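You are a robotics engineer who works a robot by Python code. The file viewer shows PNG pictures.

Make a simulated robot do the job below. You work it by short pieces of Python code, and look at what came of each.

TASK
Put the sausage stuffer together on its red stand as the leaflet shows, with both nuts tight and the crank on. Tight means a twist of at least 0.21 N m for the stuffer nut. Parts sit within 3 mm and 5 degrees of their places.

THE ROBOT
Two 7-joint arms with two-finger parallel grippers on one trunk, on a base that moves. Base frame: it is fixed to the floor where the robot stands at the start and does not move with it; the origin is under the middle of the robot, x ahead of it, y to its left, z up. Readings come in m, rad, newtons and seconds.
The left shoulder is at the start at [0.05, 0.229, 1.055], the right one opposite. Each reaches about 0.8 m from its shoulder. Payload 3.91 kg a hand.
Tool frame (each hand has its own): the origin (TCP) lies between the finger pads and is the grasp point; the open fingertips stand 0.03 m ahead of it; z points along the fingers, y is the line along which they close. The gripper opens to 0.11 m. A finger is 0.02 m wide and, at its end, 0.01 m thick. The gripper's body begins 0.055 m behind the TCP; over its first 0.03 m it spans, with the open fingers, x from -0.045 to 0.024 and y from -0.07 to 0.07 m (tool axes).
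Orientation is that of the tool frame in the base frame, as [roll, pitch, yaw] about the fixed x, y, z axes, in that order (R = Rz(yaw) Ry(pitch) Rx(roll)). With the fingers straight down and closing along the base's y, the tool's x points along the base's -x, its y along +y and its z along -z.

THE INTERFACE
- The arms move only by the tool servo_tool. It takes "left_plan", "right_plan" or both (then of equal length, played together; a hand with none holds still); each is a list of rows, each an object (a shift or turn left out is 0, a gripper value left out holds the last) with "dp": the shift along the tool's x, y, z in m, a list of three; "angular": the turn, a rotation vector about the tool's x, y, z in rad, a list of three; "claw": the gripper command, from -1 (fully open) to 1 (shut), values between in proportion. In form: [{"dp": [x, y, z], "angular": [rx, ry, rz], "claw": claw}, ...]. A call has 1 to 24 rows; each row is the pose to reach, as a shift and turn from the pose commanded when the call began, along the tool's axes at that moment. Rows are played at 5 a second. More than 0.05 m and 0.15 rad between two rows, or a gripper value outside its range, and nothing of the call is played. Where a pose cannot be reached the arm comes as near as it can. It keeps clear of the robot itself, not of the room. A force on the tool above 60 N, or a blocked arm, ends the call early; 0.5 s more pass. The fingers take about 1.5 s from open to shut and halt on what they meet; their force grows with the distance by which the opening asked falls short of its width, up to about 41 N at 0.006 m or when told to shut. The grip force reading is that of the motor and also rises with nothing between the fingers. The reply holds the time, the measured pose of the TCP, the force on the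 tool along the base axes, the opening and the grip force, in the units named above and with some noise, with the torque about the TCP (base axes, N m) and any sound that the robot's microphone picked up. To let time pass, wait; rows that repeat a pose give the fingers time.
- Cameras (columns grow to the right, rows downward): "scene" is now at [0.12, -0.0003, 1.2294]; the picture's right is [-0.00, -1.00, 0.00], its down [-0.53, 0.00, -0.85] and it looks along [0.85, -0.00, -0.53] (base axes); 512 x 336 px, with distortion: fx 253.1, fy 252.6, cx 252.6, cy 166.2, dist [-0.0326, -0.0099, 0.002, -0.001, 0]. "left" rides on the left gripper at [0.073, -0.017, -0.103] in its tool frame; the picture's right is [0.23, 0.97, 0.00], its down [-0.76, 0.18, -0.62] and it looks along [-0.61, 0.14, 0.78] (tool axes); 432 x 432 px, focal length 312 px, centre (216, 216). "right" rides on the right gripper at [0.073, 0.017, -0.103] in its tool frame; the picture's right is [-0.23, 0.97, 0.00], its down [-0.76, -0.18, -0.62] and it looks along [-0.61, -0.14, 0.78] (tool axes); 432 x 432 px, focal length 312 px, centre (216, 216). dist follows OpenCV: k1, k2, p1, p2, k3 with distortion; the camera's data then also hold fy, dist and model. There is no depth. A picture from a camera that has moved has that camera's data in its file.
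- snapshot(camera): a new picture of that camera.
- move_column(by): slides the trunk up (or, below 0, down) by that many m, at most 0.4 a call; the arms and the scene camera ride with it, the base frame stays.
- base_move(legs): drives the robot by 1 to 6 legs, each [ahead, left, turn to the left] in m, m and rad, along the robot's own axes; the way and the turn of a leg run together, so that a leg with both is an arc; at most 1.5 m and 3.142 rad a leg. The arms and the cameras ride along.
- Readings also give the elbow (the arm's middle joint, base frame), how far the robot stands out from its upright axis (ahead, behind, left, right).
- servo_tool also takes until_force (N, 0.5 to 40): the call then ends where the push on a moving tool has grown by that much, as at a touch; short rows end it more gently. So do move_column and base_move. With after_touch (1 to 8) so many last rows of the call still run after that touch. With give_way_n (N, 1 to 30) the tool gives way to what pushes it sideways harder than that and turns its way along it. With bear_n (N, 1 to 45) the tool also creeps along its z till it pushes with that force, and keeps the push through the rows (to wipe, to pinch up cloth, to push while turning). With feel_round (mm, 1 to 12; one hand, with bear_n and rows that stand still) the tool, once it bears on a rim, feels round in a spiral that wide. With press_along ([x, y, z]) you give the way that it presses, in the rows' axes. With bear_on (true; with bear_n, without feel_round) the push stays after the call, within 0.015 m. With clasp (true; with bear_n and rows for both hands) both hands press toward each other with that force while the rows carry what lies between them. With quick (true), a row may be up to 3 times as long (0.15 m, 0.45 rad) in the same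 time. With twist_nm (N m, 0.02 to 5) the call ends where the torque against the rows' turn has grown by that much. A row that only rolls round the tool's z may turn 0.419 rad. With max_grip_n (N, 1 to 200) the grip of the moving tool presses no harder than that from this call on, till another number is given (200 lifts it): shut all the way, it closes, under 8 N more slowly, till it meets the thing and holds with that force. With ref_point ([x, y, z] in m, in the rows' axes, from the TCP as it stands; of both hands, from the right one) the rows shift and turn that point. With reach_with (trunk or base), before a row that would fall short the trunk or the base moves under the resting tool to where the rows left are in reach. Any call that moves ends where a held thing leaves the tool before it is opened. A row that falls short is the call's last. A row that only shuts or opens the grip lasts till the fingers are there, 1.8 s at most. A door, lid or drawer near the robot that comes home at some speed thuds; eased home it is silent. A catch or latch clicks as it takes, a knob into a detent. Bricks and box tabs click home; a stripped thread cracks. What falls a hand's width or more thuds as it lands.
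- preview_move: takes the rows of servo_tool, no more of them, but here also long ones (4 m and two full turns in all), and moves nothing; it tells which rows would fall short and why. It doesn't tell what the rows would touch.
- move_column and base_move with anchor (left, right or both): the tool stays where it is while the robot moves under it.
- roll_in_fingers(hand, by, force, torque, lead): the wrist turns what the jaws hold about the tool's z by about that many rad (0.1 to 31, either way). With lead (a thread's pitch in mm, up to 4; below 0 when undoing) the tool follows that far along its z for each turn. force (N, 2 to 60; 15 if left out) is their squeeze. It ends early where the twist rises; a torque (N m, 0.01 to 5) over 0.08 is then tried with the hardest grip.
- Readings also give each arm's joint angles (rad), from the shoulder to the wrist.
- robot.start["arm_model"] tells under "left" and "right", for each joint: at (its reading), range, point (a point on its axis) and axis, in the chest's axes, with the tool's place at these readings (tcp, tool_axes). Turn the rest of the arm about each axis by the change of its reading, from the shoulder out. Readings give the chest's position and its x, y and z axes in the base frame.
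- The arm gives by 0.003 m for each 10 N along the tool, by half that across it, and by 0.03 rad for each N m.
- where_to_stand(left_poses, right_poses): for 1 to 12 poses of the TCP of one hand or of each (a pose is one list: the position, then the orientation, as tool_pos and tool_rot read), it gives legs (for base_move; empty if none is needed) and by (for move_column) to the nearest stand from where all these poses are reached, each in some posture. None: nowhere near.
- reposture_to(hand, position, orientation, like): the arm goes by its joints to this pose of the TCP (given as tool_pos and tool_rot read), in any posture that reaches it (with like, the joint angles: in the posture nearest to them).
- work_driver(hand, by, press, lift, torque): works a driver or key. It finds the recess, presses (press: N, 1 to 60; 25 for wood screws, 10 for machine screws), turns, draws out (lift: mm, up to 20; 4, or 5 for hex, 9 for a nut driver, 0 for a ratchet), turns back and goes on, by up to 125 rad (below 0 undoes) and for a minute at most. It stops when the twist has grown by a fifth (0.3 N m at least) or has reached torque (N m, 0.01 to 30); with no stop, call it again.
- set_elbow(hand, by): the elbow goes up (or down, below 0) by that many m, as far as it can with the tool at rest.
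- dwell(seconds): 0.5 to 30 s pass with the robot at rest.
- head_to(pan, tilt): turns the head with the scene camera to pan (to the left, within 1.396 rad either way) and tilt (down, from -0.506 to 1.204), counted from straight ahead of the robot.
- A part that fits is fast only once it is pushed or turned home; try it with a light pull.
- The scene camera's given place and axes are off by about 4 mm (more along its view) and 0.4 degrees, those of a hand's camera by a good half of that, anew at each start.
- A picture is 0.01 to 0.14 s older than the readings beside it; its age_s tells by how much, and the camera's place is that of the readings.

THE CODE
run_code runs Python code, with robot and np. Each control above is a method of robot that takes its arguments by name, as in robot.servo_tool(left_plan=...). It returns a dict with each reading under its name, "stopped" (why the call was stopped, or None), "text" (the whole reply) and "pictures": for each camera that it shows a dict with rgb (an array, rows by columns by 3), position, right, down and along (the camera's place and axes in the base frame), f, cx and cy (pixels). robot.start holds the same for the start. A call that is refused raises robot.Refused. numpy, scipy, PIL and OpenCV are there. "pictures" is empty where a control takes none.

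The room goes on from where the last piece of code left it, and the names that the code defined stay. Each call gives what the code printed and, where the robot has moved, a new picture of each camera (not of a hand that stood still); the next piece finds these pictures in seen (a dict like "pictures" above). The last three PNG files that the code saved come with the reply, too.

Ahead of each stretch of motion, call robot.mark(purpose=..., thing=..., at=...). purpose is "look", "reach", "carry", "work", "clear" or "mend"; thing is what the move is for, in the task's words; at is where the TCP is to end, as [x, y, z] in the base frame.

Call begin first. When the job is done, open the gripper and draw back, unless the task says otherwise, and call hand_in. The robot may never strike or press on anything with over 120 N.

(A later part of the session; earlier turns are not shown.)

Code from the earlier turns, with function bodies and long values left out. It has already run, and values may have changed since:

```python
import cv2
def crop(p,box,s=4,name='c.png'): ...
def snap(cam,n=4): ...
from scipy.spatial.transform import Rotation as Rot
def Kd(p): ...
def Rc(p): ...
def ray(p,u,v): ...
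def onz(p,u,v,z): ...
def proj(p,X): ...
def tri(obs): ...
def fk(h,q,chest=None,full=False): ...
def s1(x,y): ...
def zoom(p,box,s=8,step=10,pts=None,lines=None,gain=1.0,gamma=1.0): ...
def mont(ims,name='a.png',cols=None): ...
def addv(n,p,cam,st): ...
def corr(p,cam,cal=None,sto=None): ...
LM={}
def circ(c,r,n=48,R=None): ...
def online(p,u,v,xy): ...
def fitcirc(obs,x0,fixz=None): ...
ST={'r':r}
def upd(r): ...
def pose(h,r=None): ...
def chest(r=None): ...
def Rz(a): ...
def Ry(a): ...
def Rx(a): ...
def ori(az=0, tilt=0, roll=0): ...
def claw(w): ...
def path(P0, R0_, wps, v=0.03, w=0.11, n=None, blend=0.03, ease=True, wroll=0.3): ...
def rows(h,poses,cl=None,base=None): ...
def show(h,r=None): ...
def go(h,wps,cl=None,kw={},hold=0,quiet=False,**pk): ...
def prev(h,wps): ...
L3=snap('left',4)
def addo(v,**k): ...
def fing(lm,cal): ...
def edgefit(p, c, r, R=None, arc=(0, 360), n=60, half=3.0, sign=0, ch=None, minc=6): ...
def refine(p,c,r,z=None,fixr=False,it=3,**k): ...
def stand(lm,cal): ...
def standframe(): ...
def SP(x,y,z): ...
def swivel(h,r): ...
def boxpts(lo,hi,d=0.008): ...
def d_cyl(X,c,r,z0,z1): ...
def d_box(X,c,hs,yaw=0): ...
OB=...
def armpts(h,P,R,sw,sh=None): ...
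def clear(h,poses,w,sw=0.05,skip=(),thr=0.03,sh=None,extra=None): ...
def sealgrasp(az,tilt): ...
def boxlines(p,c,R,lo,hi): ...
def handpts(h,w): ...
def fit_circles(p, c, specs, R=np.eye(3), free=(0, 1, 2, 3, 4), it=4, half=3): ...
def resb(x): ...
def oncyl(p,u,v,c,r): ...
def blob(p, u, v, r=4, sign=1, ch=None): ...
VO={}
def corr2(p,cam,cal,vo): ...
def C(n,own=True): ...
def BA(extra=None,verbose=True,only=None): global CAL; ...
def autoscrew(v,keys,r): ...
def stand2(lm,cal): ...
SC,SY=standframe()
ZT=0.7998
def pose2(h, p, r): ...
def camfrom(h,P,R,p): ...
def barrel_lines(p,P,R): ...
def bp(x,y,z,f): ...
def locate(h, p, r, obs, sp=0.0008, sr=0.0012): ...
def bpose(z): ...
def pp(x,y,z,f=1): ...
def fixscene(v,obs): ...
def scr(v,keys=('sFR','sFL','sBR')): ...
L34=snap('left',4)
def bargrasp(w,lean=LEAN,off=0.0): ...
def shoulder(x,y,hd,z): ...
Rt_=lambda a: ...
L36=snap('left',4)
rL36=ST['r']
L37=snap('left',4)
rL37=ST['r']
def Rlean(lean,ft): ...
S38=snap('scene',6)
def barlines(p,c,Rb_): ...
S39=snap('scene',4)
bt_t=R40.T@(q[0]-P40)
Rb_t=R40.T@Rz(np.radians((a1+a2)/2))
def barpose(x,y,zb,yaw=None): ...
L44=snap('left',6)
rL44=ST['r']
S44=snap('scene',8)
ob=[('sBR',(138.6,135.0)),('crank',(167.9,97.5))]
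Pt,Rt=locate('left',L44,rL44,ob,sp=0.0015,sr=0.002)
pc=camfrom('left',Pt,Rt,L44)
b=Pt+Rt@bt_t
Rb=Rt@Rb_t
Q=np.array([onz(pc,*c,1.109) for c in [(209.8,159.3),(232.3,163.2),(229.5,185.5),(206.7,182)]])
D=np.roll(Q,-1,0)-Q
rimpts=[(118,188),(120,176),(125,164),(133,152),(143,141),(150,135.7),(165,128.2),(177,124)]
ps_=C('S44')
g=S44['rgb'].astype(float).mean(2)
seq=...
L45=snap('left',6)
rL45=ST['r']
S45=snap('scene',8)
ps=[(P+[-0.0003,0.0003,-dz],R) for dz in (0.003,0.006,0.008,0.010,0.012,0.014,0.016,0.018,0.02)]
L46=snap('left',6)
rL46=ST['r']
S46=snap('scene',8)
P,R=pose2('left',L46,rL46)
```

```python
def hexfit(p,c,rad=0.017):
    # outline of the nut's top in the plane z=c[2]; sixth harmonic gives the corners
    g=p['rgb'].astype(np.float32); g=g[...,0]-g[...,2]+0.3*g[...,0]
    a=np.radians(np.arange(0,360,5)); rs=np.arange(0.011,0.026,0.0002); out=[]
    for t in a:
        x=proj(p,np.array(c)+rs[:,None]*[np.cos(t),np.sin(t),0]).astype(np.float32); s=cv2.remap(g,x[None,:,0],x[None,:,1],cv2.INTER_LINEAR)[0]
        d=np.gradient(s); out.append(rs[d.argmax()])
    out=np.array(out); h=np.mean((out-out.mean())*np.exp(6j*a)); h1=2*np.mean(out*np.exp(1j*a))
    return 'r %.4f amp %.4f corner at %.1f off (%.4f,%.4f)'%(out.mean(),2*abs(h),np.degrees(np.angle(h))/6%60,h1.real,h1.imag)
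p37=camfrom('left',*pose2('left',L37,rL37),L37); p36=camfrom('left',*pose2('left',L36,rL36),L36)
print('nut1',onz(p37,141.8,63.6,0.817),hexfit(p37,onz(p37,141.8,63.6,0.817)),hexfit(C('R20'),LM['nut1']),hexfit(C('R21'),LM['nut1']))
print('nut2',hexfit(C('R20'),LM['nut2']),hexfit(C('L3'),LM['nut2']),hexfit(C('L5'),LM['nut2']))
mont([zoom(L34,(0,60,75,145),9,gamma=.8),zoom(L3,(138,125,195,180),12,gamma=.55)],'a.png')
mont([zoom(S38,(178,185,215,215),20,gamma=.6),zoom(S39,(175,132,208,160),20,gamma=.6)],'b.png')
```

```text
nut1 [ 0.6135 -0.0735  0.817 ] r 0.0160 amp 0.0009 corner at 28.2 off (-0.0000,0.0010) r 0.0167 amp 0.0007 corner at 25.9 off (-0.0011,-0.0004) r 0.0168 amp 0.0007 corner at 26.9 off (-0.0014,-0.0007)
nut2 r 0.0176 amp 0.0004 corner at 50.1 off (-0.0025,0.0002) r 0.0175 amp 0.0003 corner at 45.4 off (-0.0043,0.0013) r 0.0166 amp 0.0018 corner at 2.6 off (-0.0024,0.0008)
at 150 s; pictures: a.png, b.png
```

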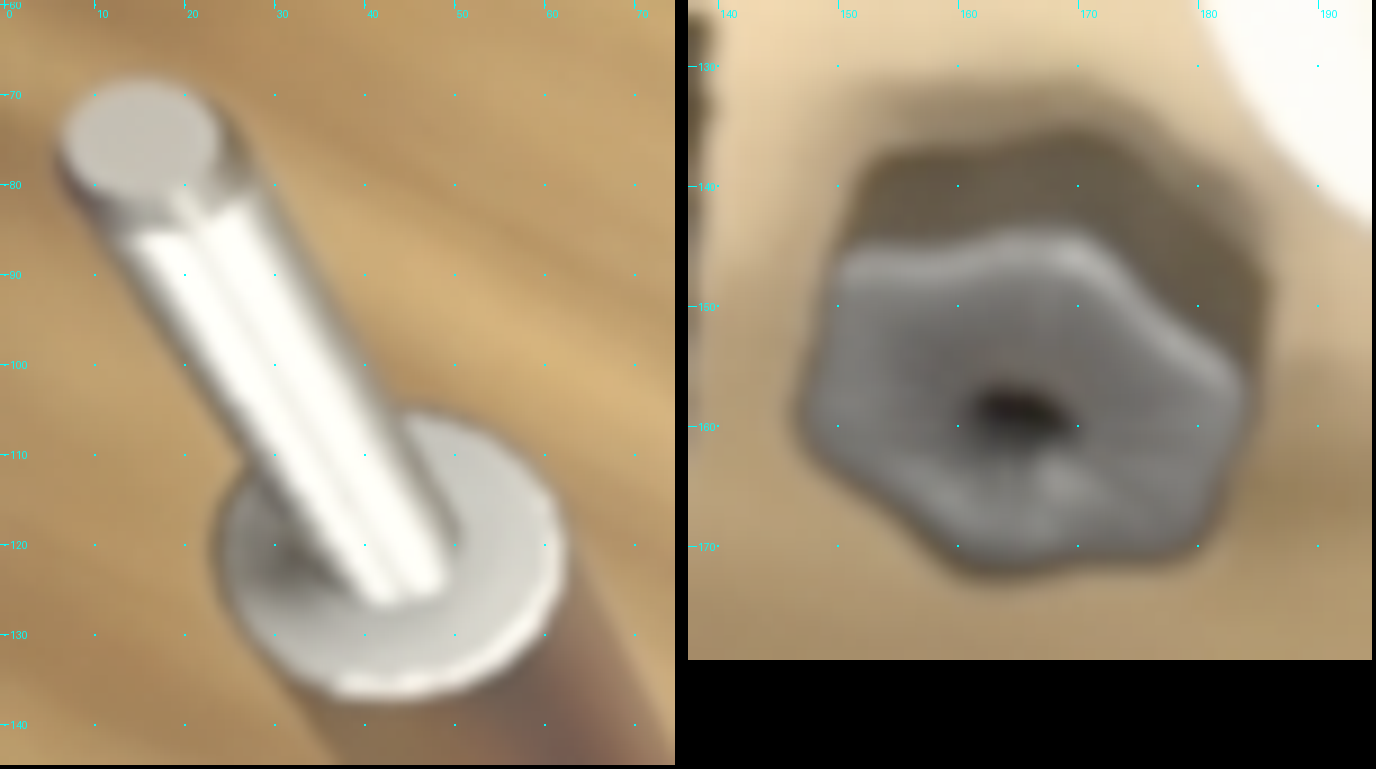

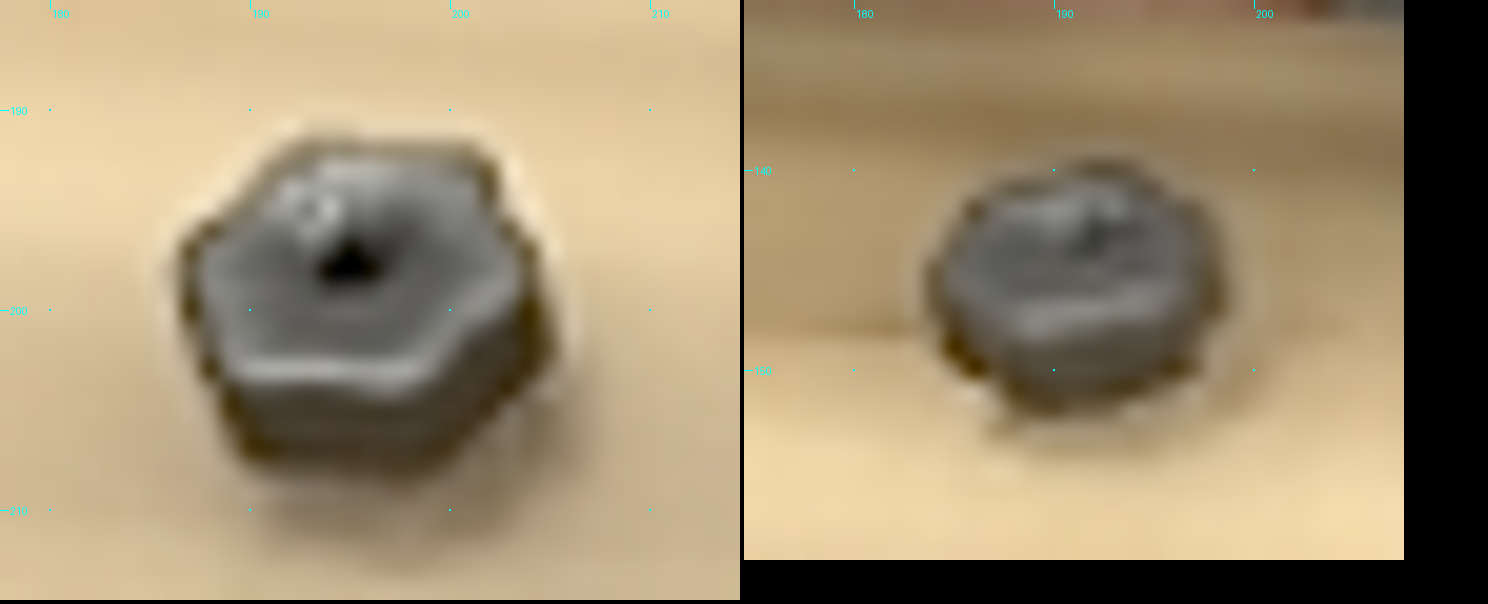

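```python
OB['bar']=lambda X:d_box(X,SP(0,0,1.0566),[.02,.11,.008],SY)
n1=np.array([0.6136,-0.0745,ZT]); Rn=ori(27.5,0)
P,R=pose('left')
wps=[(P+[0,0.006,0.035],R),([0.70,0.30,1.172],ori(-92,32,180)),([0.64,0.20,1.15],ori(-92,14,-160)),([0.615,0.02,1.0],ori(35,0)),([*n1[:2],0.89],Rn)]
ps=[(P,R)]+path(P,R,wps,n=23,v=0.03,w=0.13,blend=0.025)
print(max(Rot.from_matrix(a[1].T@b[1]).magnitude() for a,b in zip(ps,ps[1:])),max(np.linalg.norm(a[0]-b[0]) for a,b in zip(ps,ps[1:])))
clear('left',ps[1:],0.06,thr=0.035); prev('left',wps+[([*n1[:2],0.835],Rn)])
```

```text
0.11155922928107936 0.028256246832148734
max reach 0.582 {('fingers', 'bar'): (0.008, 0), ('body', 'colL'): (0.017, 0), ('fingers', 'rod'): (0.019, 0), ('fingers', 'dice'): (0.027, 22), ('body', 'bar'): (0.033, 0)}
every row is in reach
at 150 s; pictures: scene
```

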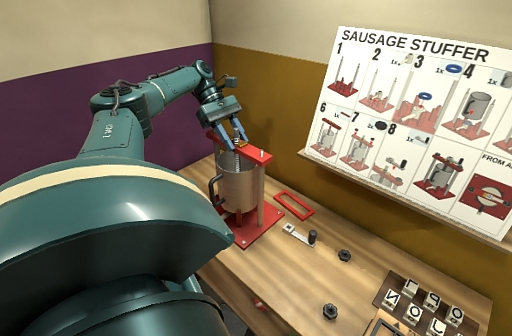

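```python
robot.mark(purpose="reach", thing="first stuffer nut", at=[*n1[:2],0.834])
cl=[claw(0.06)]*12+[claw(0.05)]*12
r=upd(robot.servo_tool(left_plan=rows('left',ps,cl))); show('left')
L47=snap('left',6); rL47=ST['r']; addv('L47',L47,'left',3); S47=snap('scene',6); addv('S47',S47,'scene',3)
P,R=pose2('left',L47,rL47); pc=camfrom('left',P,R,L47); u,v=proj(pc,n1+[0,0,.017])[0]
zoom(L47,(u-70,v-60,u+70,v+70),8,gamma=.7,pts=[(u,v)]).save('a.png')
```

```text
left t 156.1 pos [0.6133, -0.0744, 0.8861] rot [3.138, -0.001, -2.659] F [0.0, 0.6, 0.5] T [-0.01, 0.01, 0.0] w 0.0497 gf 0.2 
   q [1.164, 0.92, -1.637, 1.983, 1.18, -1.325, 1.866] elbow [0.5394, 0.2066, 1.1597] chest [0.1938, -0.1796, 1.24] stopped None
    ["left joints allow a turn about the tool's z of: [4.887, -1.222]"]
at 156 s; pictures: scene, left, a.png
```

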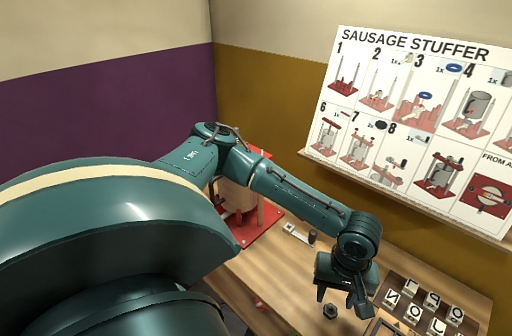

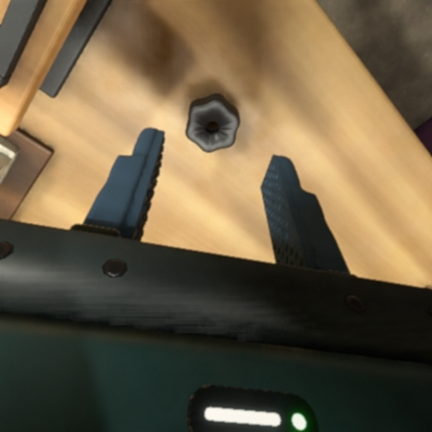

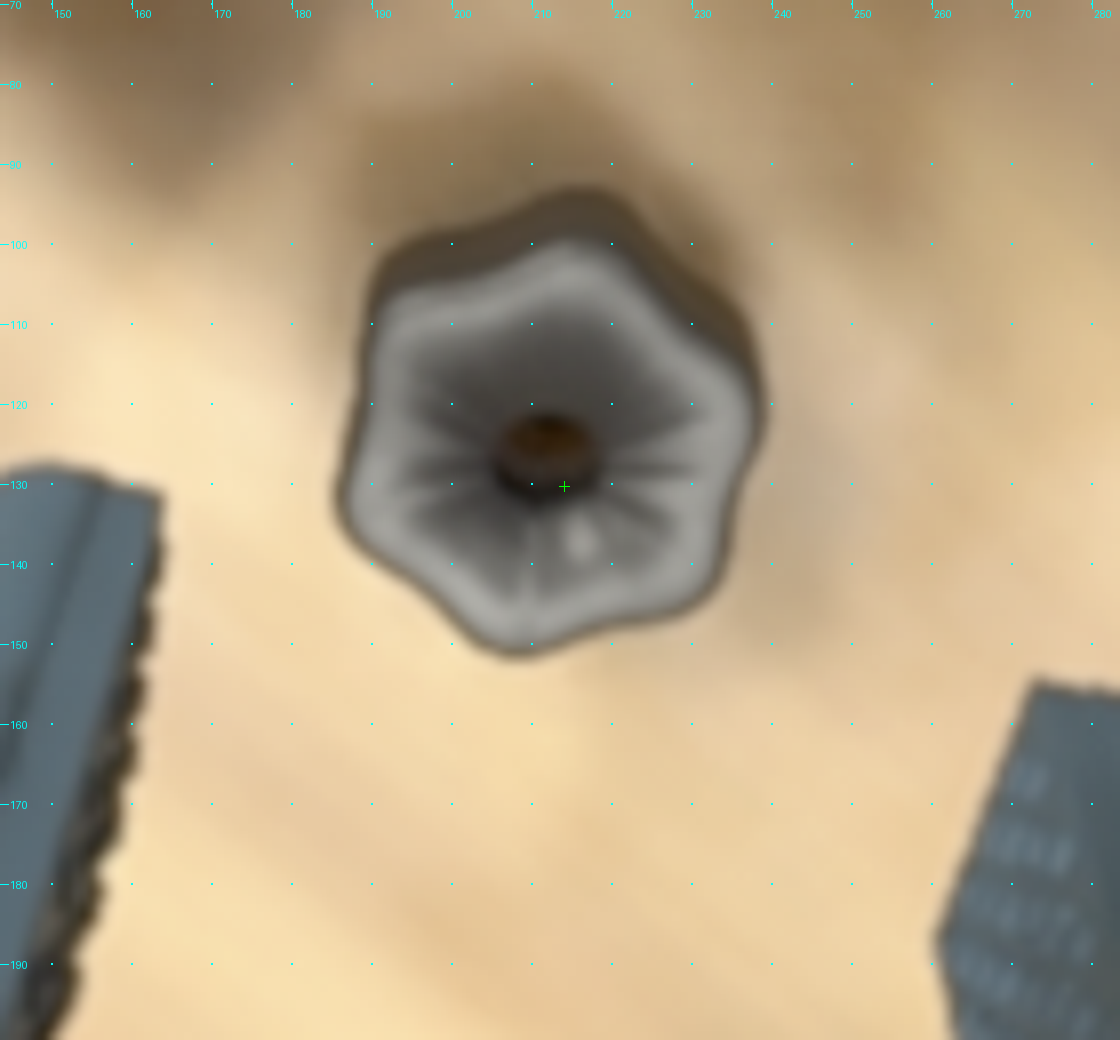

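```python
X=onz(pc,211.8,127,0.8165); print(X,hexfit(pc,X))
B=pose2('left',L47,rL47)
ps=path(*B,[([*X[:2],0.86],Rn),([*X[:2],0.834],Rn)],v=0.015,blend=0.01); ps+=ps[-1:]*1
r=upd(robot.servo_tool(left_plan=rows('left',ps,claw(0.046),base=B))); show('left')
L48=snap('left',6); rL48=ST['r']; addv('L48',L48,'left',3)
P,R=pose2('left',L48,rL48); pc=camfrom('left',P,R,L48); u,v=proj(pc,[*P[:2],0.8165])[0]
zoom(L48,(u-75,v-65,u+75,v+65),7,gamma=.7,pts=[(u,v)],lines=[proj(pc,circ([*P[:2],.8165],.0167))]).save('a.png')
```

```text
[ 0.613  -0.0767  0.8165] r 0.0163 amp 0.0008 corner at 28.0 off (-0.0013,-0.0007)
left t 157.6 pos [0.6157, -0.0774, 0.8339] rot [-3.141, 0.003, -2.658] F [-0.1, 0.5, 0.2] T [0.02, 0.02, 0.03] w 0.0459 gf 0.0 
   q [1.079, 0.86, -1.691, 1.864, 1.093, -1.21, 1.861] elbow [0.5419, 0.1925, 1.1373] chest [0.1937, -0.1809, 1.241] stopped None
    ["left joints allow a turn about the tool's z of: [5.061, -1.222]"]
at 158 s; pictures: scene, left, a.png
```

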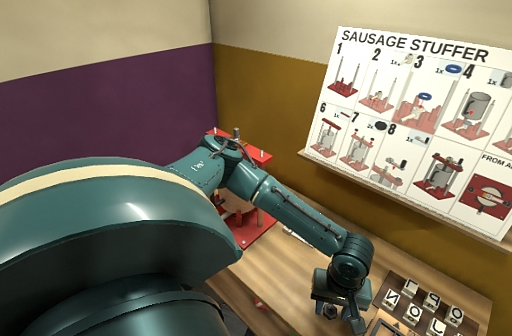

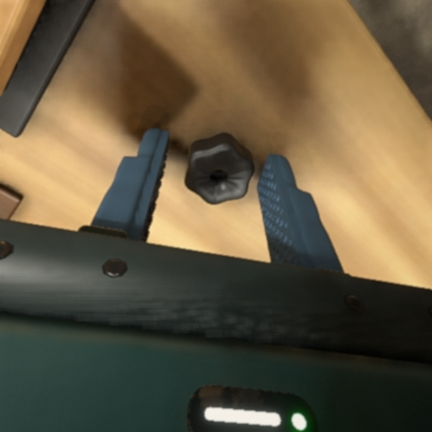

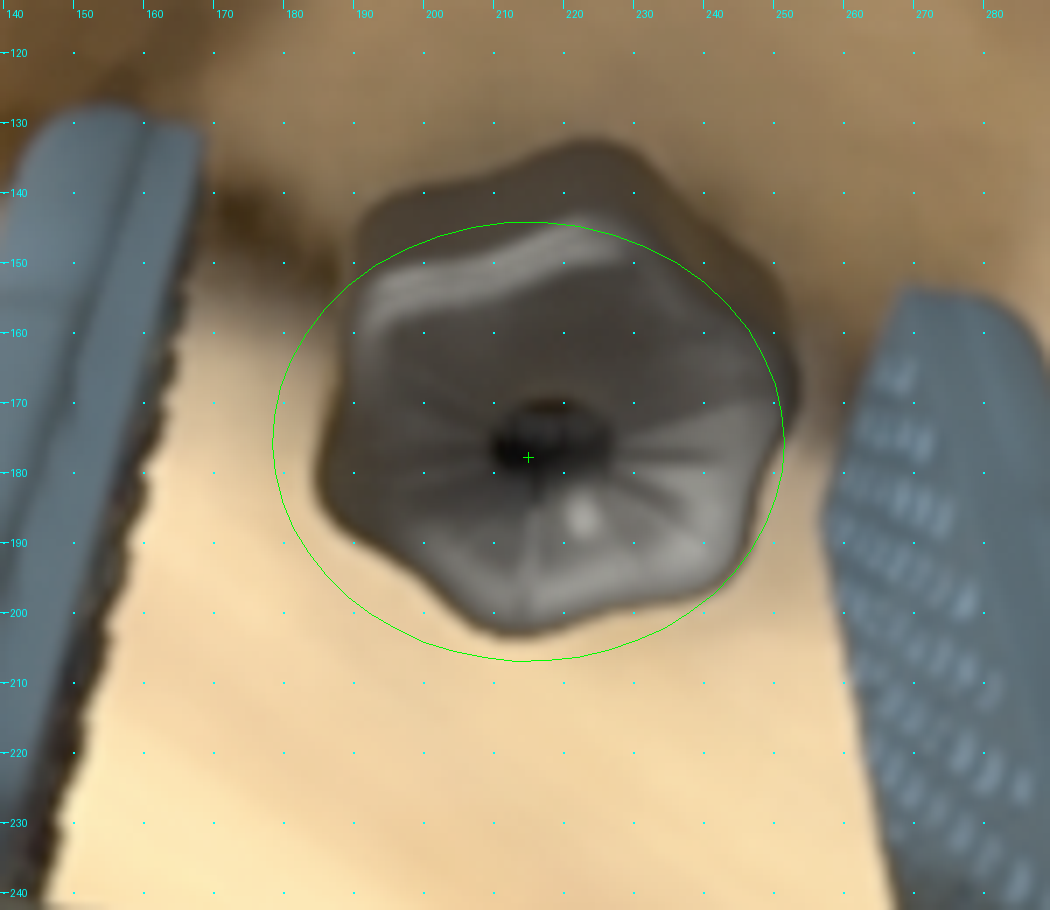

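```python
P,R=pose('left'); t=P+0.001*R[:,1]+0.0005*R[:,0]
r=upd(robot.servo_tool(left_plan=rows('left',[(t,R),(t,R)],[claw(0.04),1.0]))); show('left')
L49=snap('left',6); rL49=ST['r']; addv('L49',L49,'left',3)
P49,R49=pose2('left',L49,rL49)
Rs=ori(75,0); sL=LM['studL'].copy()
if 0.026<r['left_width']<0.036:
    robot.mark(purpose="carry", thing="first stuffer nut to the left stud", at=[*sL[:2],1.11])
    P,R=pose('left')
    wps=[(P+[0,0.003,0.05],R),([0.60,0.08,1.06],ori(40,0)),([0.61,0.27,1.175],ori(60,0)),([*sL[:2],1.175],Rs),([*sL[:2],1.16],Rs)]
    ps=path(P,R,wps,n=24,v=0.03,blend=0.03); print(max(np.linalg.norm(a[0]-b[0]) for a,b in zip(ps,ps[1:])))
    clear('left',ps,0.031,thr=0.035,skip=('nut1',))
    r=upd(robot.servo_tool(left_plan=rows('left',ps,1))); show('left')
L50=snap('left',6); rL50=ST['r']; addv('L50',L50,'left',3); S50=snap('scene',6); addv('S50',S50,'scene',3)
P,R=pose2('left',L50,rL50); pc=camfrom('left',P,R,L50)
mont([zoom(L49,(150,90,290,230),5,gamma=.7),zoom(L50,(150,90,290,230),5,gamma=.7,pts=proj(pc,[sL,[*sL[:2],1.0645]]))],'a.png')
```

```text
left t 158.3 pos [0.6125, -0.0752, 0.8329] rot [-3.139, 0.003, -2.66] F [0.3, 0.2, -0.3] T [0.0, -0.01, 0.03] w 0.0314 gf 41.2 
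   q [1.077, 0.867, -1.691, 1.874, 1.089, -1.21, 1.862] elbow [0.5428, 0.194, 1.1384] chest [0.1937, -0.1809, 1.2409] stopped None
    ["left joints allow a turn about the tool's z of: [5.061, -1.222]"]
0.030694410526840785
max reach 0.556 {('fingers', 'table'): (0.01, 0), ('body', 'dice'): (0.022, 0)}
left t 163.6 pos [0.7065, 0.3903, 1.1622] rot [-3.14, 0.001, -1.834] F [-0.1, -0.2, -1.7] T [0.0, 0.0, -0.04] w 0.0314 gf 40.9 
   q [1.484, 1.445, -1.037, 1.005, 1.309, -1.936, 1.082] elbow [0.4341, 0.3067, 1.25] chest [0.1928, -0.1808, 1.2435] stopped None
    ["left joints allow a turn about the tool's z of: [4.014, -1.92]"]
at 164 s; pictures: scene, left, a.png
```

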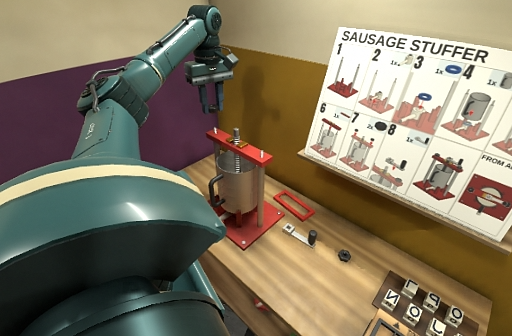

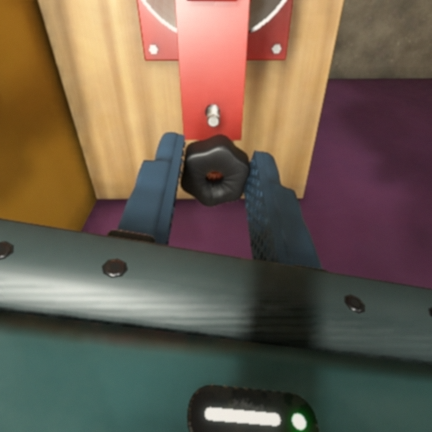

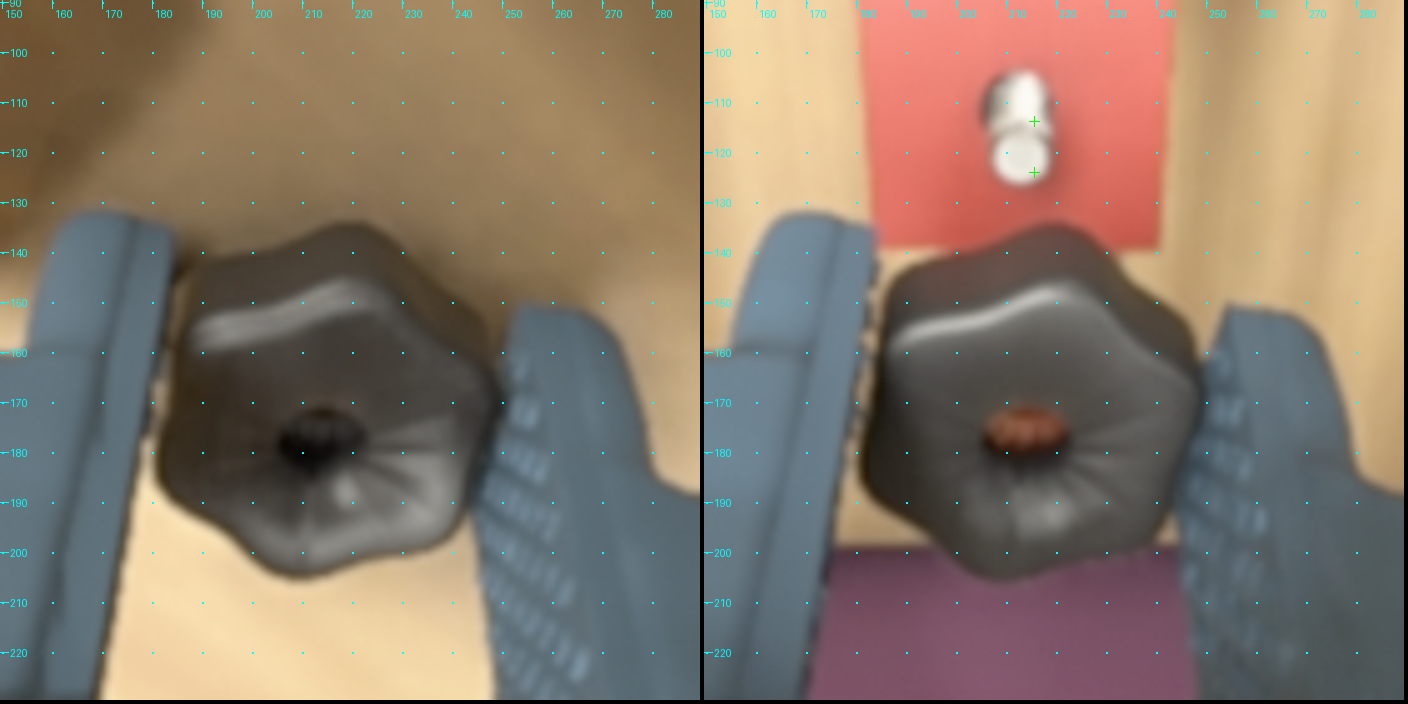

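```python
zoom(L50,(0,0,432,432),2,50).save('a.png')
zoom(L50,(160,90,270,240),7,10).save('b.png')
P50,R50=locate('left',L50,rL50,[('sBL',blob(L50,153,49,4)),('sFL',blob(L50,277,48,4)),('studL',(212.8,121))])
print(P50,Rot.from_matrix(R50).as_euler('xyz'),pose2('left',L50,rL50)[0])
pc50=camfrom('left',P50,R50,L50)
print(onz(pc50,214,177.8,P50[2]-0.0165)-P50, onz(pc50,212.8,121,1.0817)-P50)
```

```text
locate [-0.0014  0.0017  0.0003  0.0007  0.0001 -0.0002] [ 0.2 -0.1 -0.3  0.3  0.4  0.2]
[0.7051 0.3917 1.1621] [-3.1405  0.0027 -1.8325] [0.7065 0.39   1.1618]
[ 0.0004 -0.0005 -0.0165] [ 0.0014 -0.0016 -0.0804]
at 164 s; pictures: a.png, b.png
```

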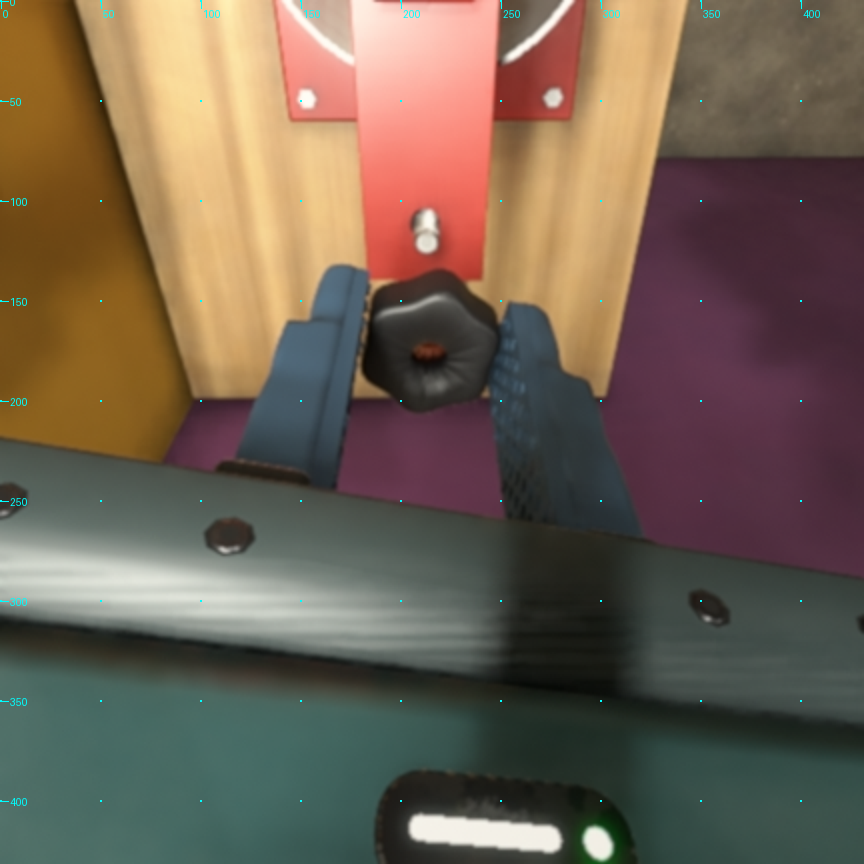

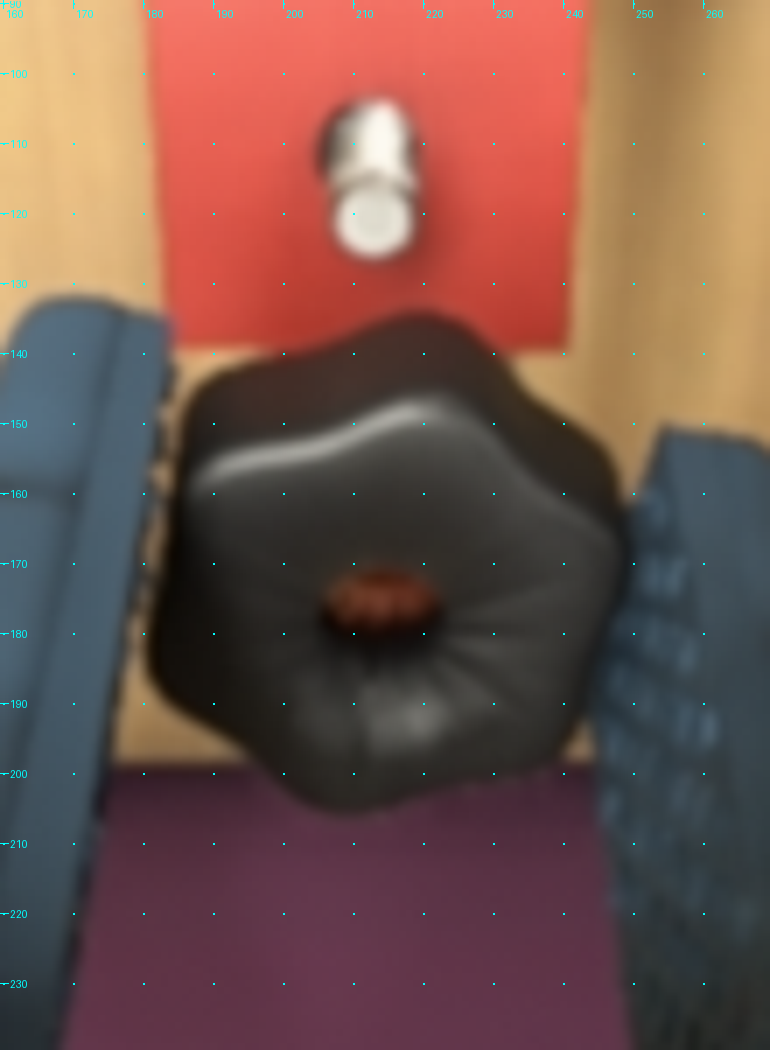

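View /

```text
1.9G	/
644K	/bin
4.0K	/bin/[
4.0K	/bin/arch
4.0K	/bin/awk
4.0K	/bin/b2sum
4.0K	/bin/base32
4.0K	/bin/base64
4.0K	/bin/basename
4.0K	/bin/basenc
4.0K	/bin/bash
4.0K	/bin/bashbug
4.0K	/bin/cat
4.0K	/bin/chcon
4.0K	/bin/chgrp
4.0K	/bin/chmod
4.0K	/bin/chown
4.0K	/bin/chroot
4.0K	/bin/cksum
4.0K	/bin/cmp
4.0K	/bin/comm
4.0K	/bin/convert
4.0K	/bin/coreutils
4.0K	/bin/cp
4.0K	/bin/csplit
4.0K	/bin/cut
4.0K	/bin/date
4.0K	/bin/dd
4.0K	/bin/df
4.0K	/bin/diff
4.0K	/bin/diff3
4.0K	/bin/dir
4.0K	/bin/dircolors
4.0K	/bin/dirname
4.0K	/bin/du
4.0K	/bin/echo
4.0K	/bin/egrep
4.0K	/bin/env
4.0K	/bin/expand
4.0K	/bin/expr
4.0K	/bin/factor
4.0K	/bin/false
4.0K	/bin/fgrep
4.0K	/bin/find
4.0K	/bin/fmt
4.0K	/bin/fold
4.0K	/bin/free
4.0K	/bin/gawk
4.0K	/bin/grep
4.0K	/bin/groups
4.0K	/bin/gunzip
4.0K	/bin/gzexe
4.0K	/bin/gzip
4.0K	/bin/head
4.0K	/bin/hostid
4.0K	/bin/hugetop
4.0K	/bin/id
4.0K	/bin/install
4.0K	/bin/join
4.0K	/bin/kill
4.0K	/bin/less
4.0K	/bin/lesskey
4.0K	/bin/link
4.0K	/bin/ln
4.0K	/bin/logname
4.0K	/bin/ls
4.0K	/bin/md5sum
4.0K	/bin/mkdir
4.0K	/bin/mkfifo
4.0K	/bin/mknod
4.0K	/bin/mktemp
4.0K	/bin/mv
4.0K	/bin/nice
4.0K	/bin/nl
4.0K	/bin/nohup
4.0K	/bin/nproc
4.0K	/bin/numfmt
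4.0K	/bin/od
4.0K	/bin/paste
4.0K	/bin/pathchk
4.0K	/bin/pgrep
4.0K	/bin/pidof
4.0K	/bin/pidwait
4.0K	/bin/pinky
4.0K	/bin/pkill
4.0K	/bin/pmap
4.0K	/bin/pr
4.0K	/bin/printenv
4.0K	/bin/printf
4.0K	/bin/ps
4.0K	/bin/ptx
4.0K	/bin/pwd
4.0K	/bin/pwdx
4.0K	/bin/python
4.0K	/bin/python3
4.0K	/bin/readlink
4.0K	/bin/realpath
4.0K	/bin/rm
4.0K	/bin/rmdir
4.0K	/bin/runcon
4.0K	/bin/sdiff
4.0K	/bin/sed
4.0K	/bin/seq
4.0K	/bin/sh
4.0K	/bin/sha1sum
4.0K	/bin/sha224sum
4.0K	/bin/sha256sum
4.0K	/bin/sha384sum
4.0K	/bin/sha512sum
4.0K	/bin/shred
4.0K	/bin/shuf
4.0K	/bin/slabtop
4.0K	/bin/sleep
4.0K	/bin/sort
4.0K	/bin/split
4.0K	/bin/stat
4.0K	/bin/stdbuf
4.0K	/bin/stty
4.0K	/bin/sum
4.0K	/bin/sync
4.0K	/bin/sysctl
4.0K	/bin/tac
4.0K	/bin/tail
4.0K	/bin/tar
4.0K	/bin/tee
4.0K	/bin/test
4.0K	/bin/timeout
4.0K	/bin/tload
4.0K	/bin/top
4.0K	/bin/touch
4.0K	/bin/tr
4.0K	/bin/true
4.0K	/bin/truncate
4.0K	/bin/tsort
4.0K	/bin/tty
4.0K	/bin/uname
4.0K	/bin/uncompress
4.0K	/bin/unexpand
4.0K	/bin/uniq
4.0K	/bin/unlink
4.0K	/bin/uptime
4.0K	/bin/users
4.0K	/bin/vdir
4.0K	/bin/vmstat
4.0K	/bin/w
4.0K	/bin/watch
4.0K	/bin/wc
4.0K	/bin/which
4.0K	/bin/who
4.0K	/bin/whoami
4.0K	/bin/xargs
4.0K	/bin/yes
4.0K	/bin/zcat
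4.0K	/bin/zcmp
4.0K	/bin/zdiff
4.0K	/bin/zegrep
4.0K	/bin/zfgrep
4.0K	/bin/zforce
4.0K	/bin/zgrep
4.0K	/bin/zless
4.0K	/bin/zmore
4.0K	/bin/znew
4.0K	/container_info.json
0	/dev
0	/dev/btrfs-control
0	/dev/console
0	/dev/cpu_dma_latency
0	/dev/fd
0	/dev/full
0	/dev/fuse
0	/dev/hwrng
0	/dev/kmsg
0	/dev/kvm
0	/dev/loop-control
0	/dev/loop0
0	/dev/loop1
0	/dev/loop2
0	/dev/loop3
0	/dev/loop4
0	/dev/loop5
0	/dev/loop6
0	/dev/loop7
0	/dev/net
0	/dev/null
0	/dev/ptmx
0	/dev/pts
0	/dev/random
0	/dev/shm
0	/dev/stderr
0	/dev/stdin
0	/dev/stdout
0	/dev/tty
0	/dev/tty0
0	/dev/tty1
0	/dev/tty10
0	/dev/tty11
0	/dev/tty12
0	/dev/tty13
0	/dev/tty14
0	/dev/tty15
0	/dev/tty16
0	/dev/tty17
0	/dev/tty18
0	/dev/tty19
0	/dev/tty2
0	/dev/tty20
0	/dev/tty21
0	/dev/tty22
0	/dev/tty23
0	/dev/tty24
0	/dev/tty25
0	/dev/tty26
0	/dev/tty27
0	/dev/tty28
0	/dev/tty29
0	/dev/tty3
0	/dev/tty30
0	/dev/tty31
0	/dev/tty32
0	/dev/tty33
0	/dev/tty34
0	/dev/tty35
0	/dev/tty36
0	/dev/tty37
0	/dev/tty38
0	/dev/tty39
0	/dev/tty4
0	/dev/tty40
0	/dev/tty41
0	/dev/tty42
0	/dev/tty43
0	/dev/tty44
0	/dev/tty45
0	/dev/tty46
0	/dev/tty47
0	/dev/tty48
0	/dev/tty49
0	/dev/tty5
0	/dev/tty50
0	/dev/tty51
0	/dev/tty52
0	/dev/tty53
0	/dev/tty54
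0	/dev/tty55
0	/dev/tty56
0	/dev/tty57
0	/dev/tty58
0	/dev/tty59
0	/dev/tty6
0	/dev/tty60
0	/dev/tty61
0	/dev/tty62
0	/dev/tty63
0	/dev/tty7
0	/dev/tty8
0	/dev/tty9
0	/dev/ttyS0
0	/dev/urandom
0	/dev/userfaultfd
0	/dev/vcs
0	/dev/vcs1
0	/dev/vcsa
0	/dev/vcsa1
0	/dev/vcsu
0	/dev/vcsu1
0	/dev/vda
0	/dev/vdb
0	/dev/vga_arbiter
0	/dev/vsock
0	/dev/zero
0	/dev/zram0
524K	/etc
4.0K	/etc/group
4.0K	/etc/hostname
4.0K	/etc/hosts
4.0K	/etc/ld-nix.so.preload
4.0K	/etc/ld.so.preload
4.0K	/etc/nsswitch.conf
4.0K	/etc/passwd
4.0K	/etc/profile.d
4.0K	/etc/protocols
4.0K	/etc/resolv.conf
4.0K	/etc/services
476K	/etc/ssl
12K	/home
4.0K	/home/agent
4.0K	/home/setup
4.0K	/include
44K	/include/gawkapi.h
32K	/lib
4.0K	/lib/bash
4.0K	/lib/gawk
4.0K	/lib/libguard.so
4.0K	/lib/libproc2.la
4.0K	/lib/libproc2.so
4.0K	/lib/libproc2.so.1
4.0K	/lib/libproc2.so.1.0.2
8.0K	/lib64
4.0K	/lib64/ld-linux-x86-64.so.2
28K	/libexec
4.0K	/libexec/awk
4.0K	/libexec/coreutils
4.0K	/libexec/frcode
4.0K	/libexec/less-osc8-open
4.0K	/libexec/lessecho
4.0K	/libexec/rmt
12K	/lost+found
337M	/mnt
337M	/mnt/sandboxing
1.2G	/nix
4.0K	/old_root
136M	/opt
0	/proc
4.0K	/root
4.0K	/sbin
36K	/sbin/free
40K	/sbin/hugetop
32K	/sbin/kill
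56K	/sbin/pgrep
28K	/sbin/pidof
56K	/sbin/pidwait
56K	/sbin/pkill
44K	/sbin/pmap
180K	/sbin/ps
24K	/sbin/pwdx
36K	/sbin/slabtop
36K	/sbin/sysctl
28K	/sbin/tload
172K	/sbin/top
24K	/sbin/uptime
48K	/sbin/vmstat
40K	/sbin/w
56K	/sbin/watch
1.8M	/share
4.0K	/share/awk
1.5M	/share/locale
308K	/share/man
0	/sys
0	/sys/block
0	/sys/bus
0	/sys/class
0	/sys/dev
0	/sys/devices
0	/sys/firmware
0	/sys/fs
0	/sys/kernel
0	/sys/module
0	/sys/power
4.0K	/tmp
24K	/usr
4.0K	/usr/bin
16K	/usr/local
8.0K	/var
4.0K	/var/tmp
222M	/workdir
4.0K	/workdir/pics
222M	/workdir/runs
```

```python
Pm,Rm=pose2('left',L50,rL50)
robot.mark(purpose='carry',thing='first nut, onto the left stud',at=[0.7076,0.3887,1.114])
d=np.array([0.0012,-0.0014,-0.039])
ps=path(Pm,Rm,[(Pm+d,Rm)],v=0.012)
r=upd(robot.servo_tool(left_plan=rows('left',ps,1,base=(Pm,Rm)))); show('left')
L51=snap('left'); rL51=ST['r']; S51=snap('scene')
zoom(L51,(100,0,330,240),4,20).save('a.png')
pc51=camfrom('left',*pose2('left',L51,rL51),L51)
print(proj(pc51,[LM['studL'],LM['studL']-[0,0,0.0172],LM['sBL'],LM['sFL']]))
```

```text
left t 165.0 pos [0.7091, 0.3891, 1.1211] rot [-3.14, 0.001, -1.834] F [0.5, -1.1, -0.8] T [0.0, 0.01, 0.01] w 0.0314 gf 41.2 
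   q [1.368, 1.482, -1.079, 1.045, 1.405, -1.81, 1.114] elbow [0.4273, 0.3134, 1.2421] chest [0.193, -0.1808, 1.2435] stopped None
    ["left joints allow a turn about the tool's z of: [4.014, -1.745]"]
[[220.0476 157.7241]
 [219.6812 143.021 ]
 [151.0974  59.4088]
 [283.7909  58.8147]]
at 165 s; pictures: scene, left, a.png
```

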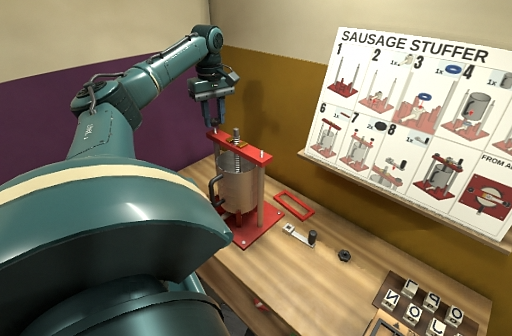

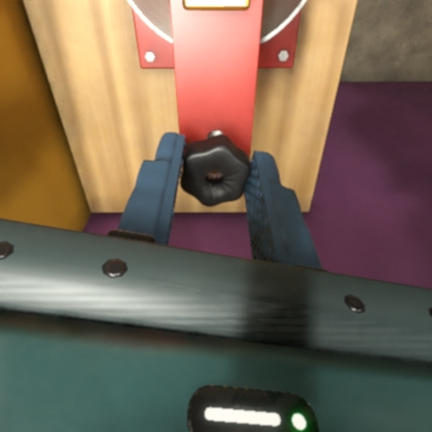

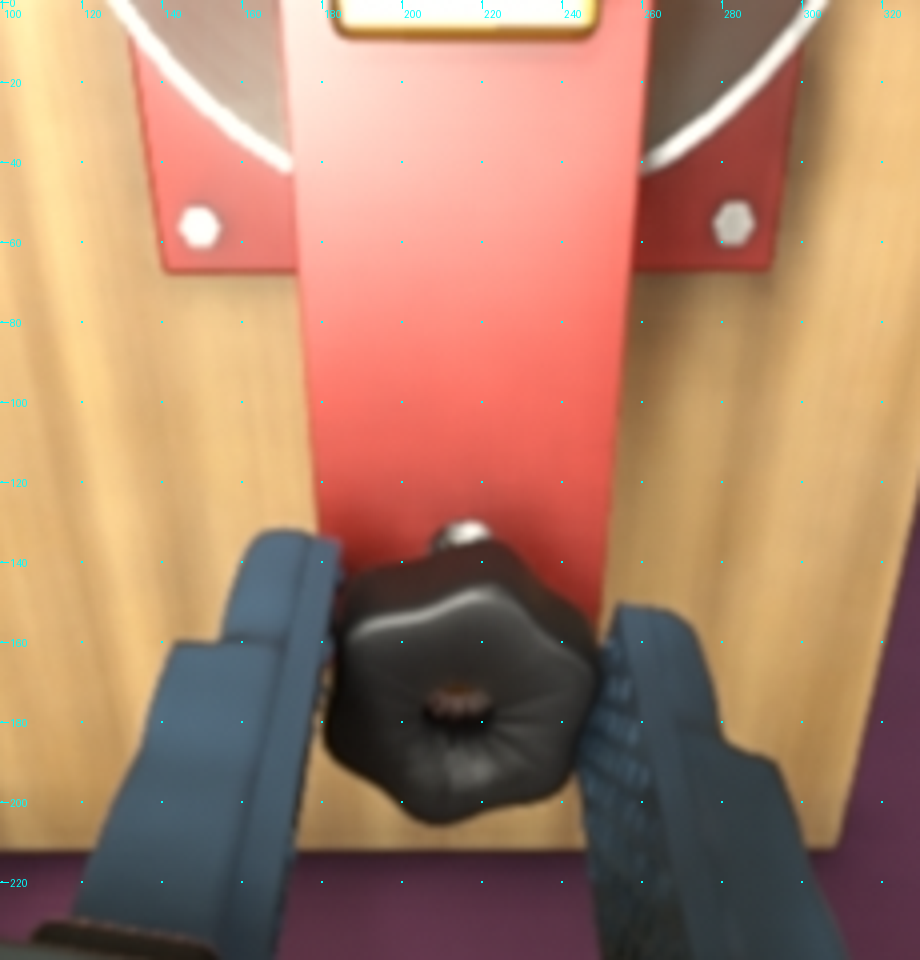

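```python
foot=onz(pc50,212.3,103.3,1.0645); print('foot edge',foot, foot-LM['studL'])
P51,R51=locate('left',L51,rL51,[('sBL',blob(L51,149.5,56.5,6)),('sFL',blob(L51,283,55.5,6)),(foot,(216,129.3))],sp=0.0015)
print(P51,Rot.from_matrix(R51).as_euler('xyz'),pose2('left',L51,rL51)[0])
pc51=camfrom('left',P51,R51,L51)
print(onz(pc51,214,177.8,P51[2]-0.0165)-P51, LM['studL']-P51)
zoom(L51,(170,100,260,220),8,10,lines=[proj(pc51,circ(LM['studL'],0.003)),proj(pc51,circ(LM['studL']-[0,0,0.0172],0.003))]).save('a.png')
zoom(S51,(190,90,280,180),10,10).save('b.png')
```

```text
foot edge [0.7067 0.3852 1.0645] [ 0.0005 -0.0051 -0.0172]
locate [-0.0012  0.0031 -0.0001  0.0008  0.0001 -0.0001] [ 0.2  0.1 -0.1  0.4  0.1 -0.1]
[0.7075 0.3917 1.1212] [-3.1412  0.0018 -1.8332] [0.7088 0.3886 1.1212]
[ 0.0004 -0.0005 -0.0165] [-0.0013 -0.0014 -0.0395]
at 165 s; pictures: a.png, b.png
```

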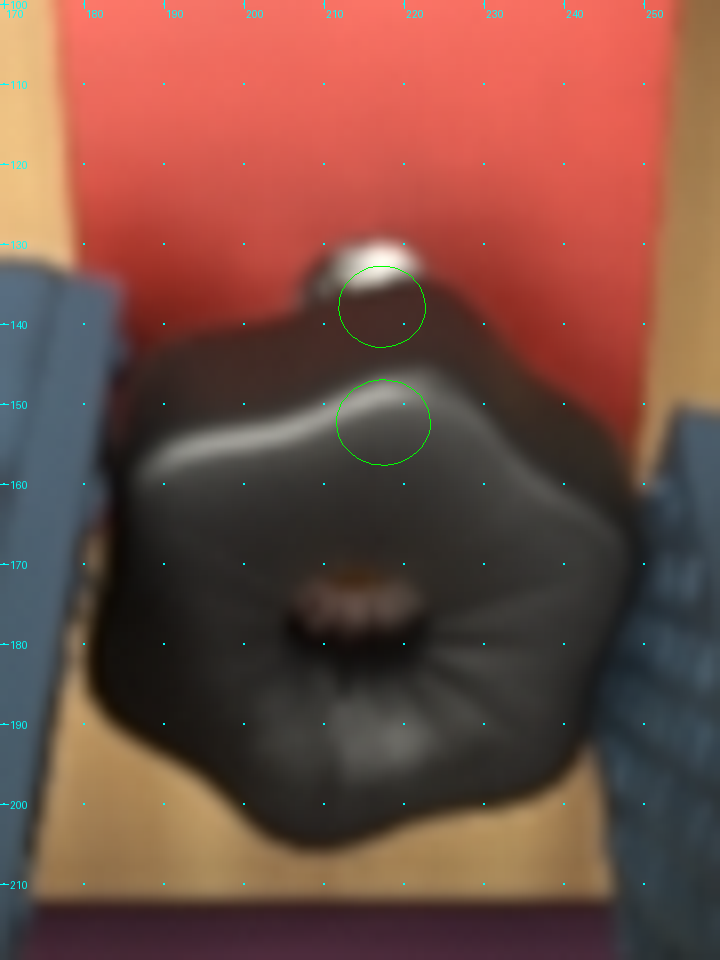

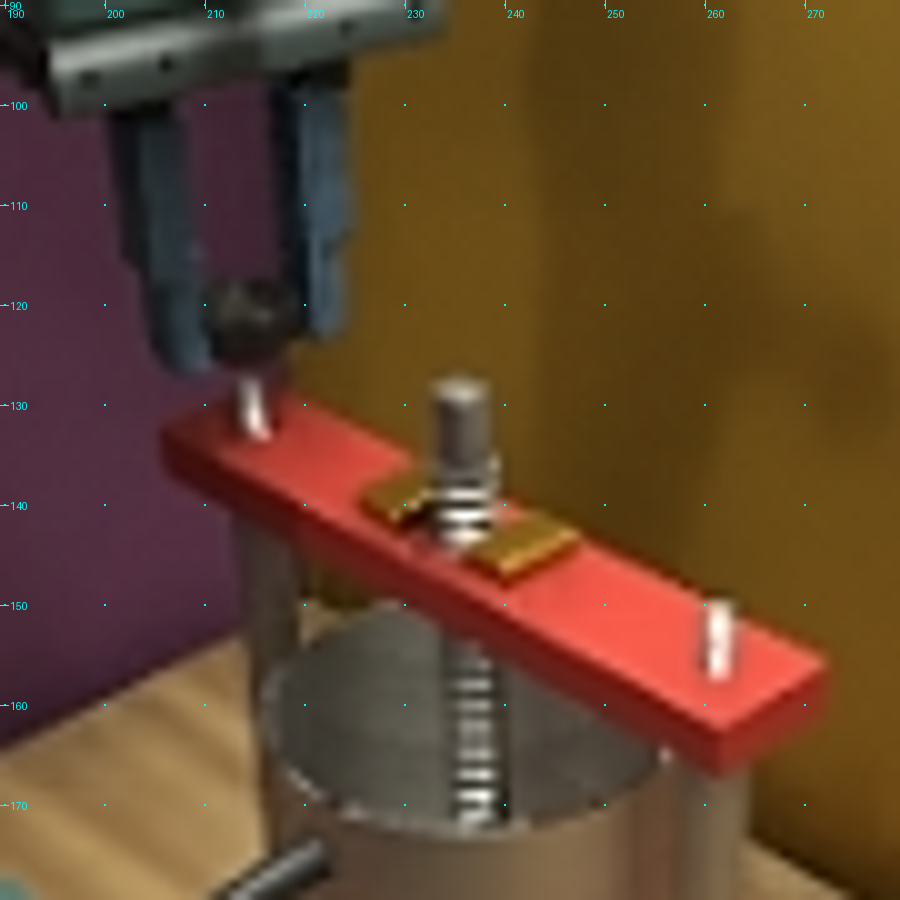

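```python
Pm,Rm=pose2('left',L51,rL51)
ps=[(Pm+[-0.0015,-0.0012,-0.001],Rm),(Pm+[-0.0015,-0.0012,-0.002],Rm)]+[(Pm+[-0.0015,-0.0012,-z],Rm) for z in np.arange(0.0035,0.0181,0.0015)]
r=upd(robot.servo_tool(left_plan=rows('left',ps,1,base=(Pm,Rm)),until_force=4)); show('left')
L52=snap('left'); rL52=ST['r']; S52=snap('scene')
zoom(L52,(100,0,330,240),4,20).save('a.png'); zoom(S52,(190,90,280,180),10,10).save('b.png')
print(pose2('left',L52,rL52)[0])
```

```text
left t 168.2 pos [0.7076, 0.3882, 1.1037] rot [-3.14, 0.003, -1.834] F [3.4, 2.9, 0.5] T [0.02, 0.05, -0.02] w 0.0314 gf 40.5 
   q [1.318, 1.504, -1.1, 1.075, 1.447, -1.752, 1.127] elbow [0.421, 0.3162, 1.2408] chest [0.1932, -0.1807, 1.2435] stopped stopped in row 12 (left hand): the force on the tool changed by as much as was asked; the commanded pose now lies on the row's line, as far along as the tool got
    ["left joints allow a turn about the tool's z of: [4.014, -1.745]", "stopped in row 12 (left hand): the force on the tool changed by as much as was asked; the commanded pose now lies on the row's line, as far along as the tool got"]
[0.7077 0.3886 1.1044]
at 168 s; pictures: scene, left, a.png, b.png
```

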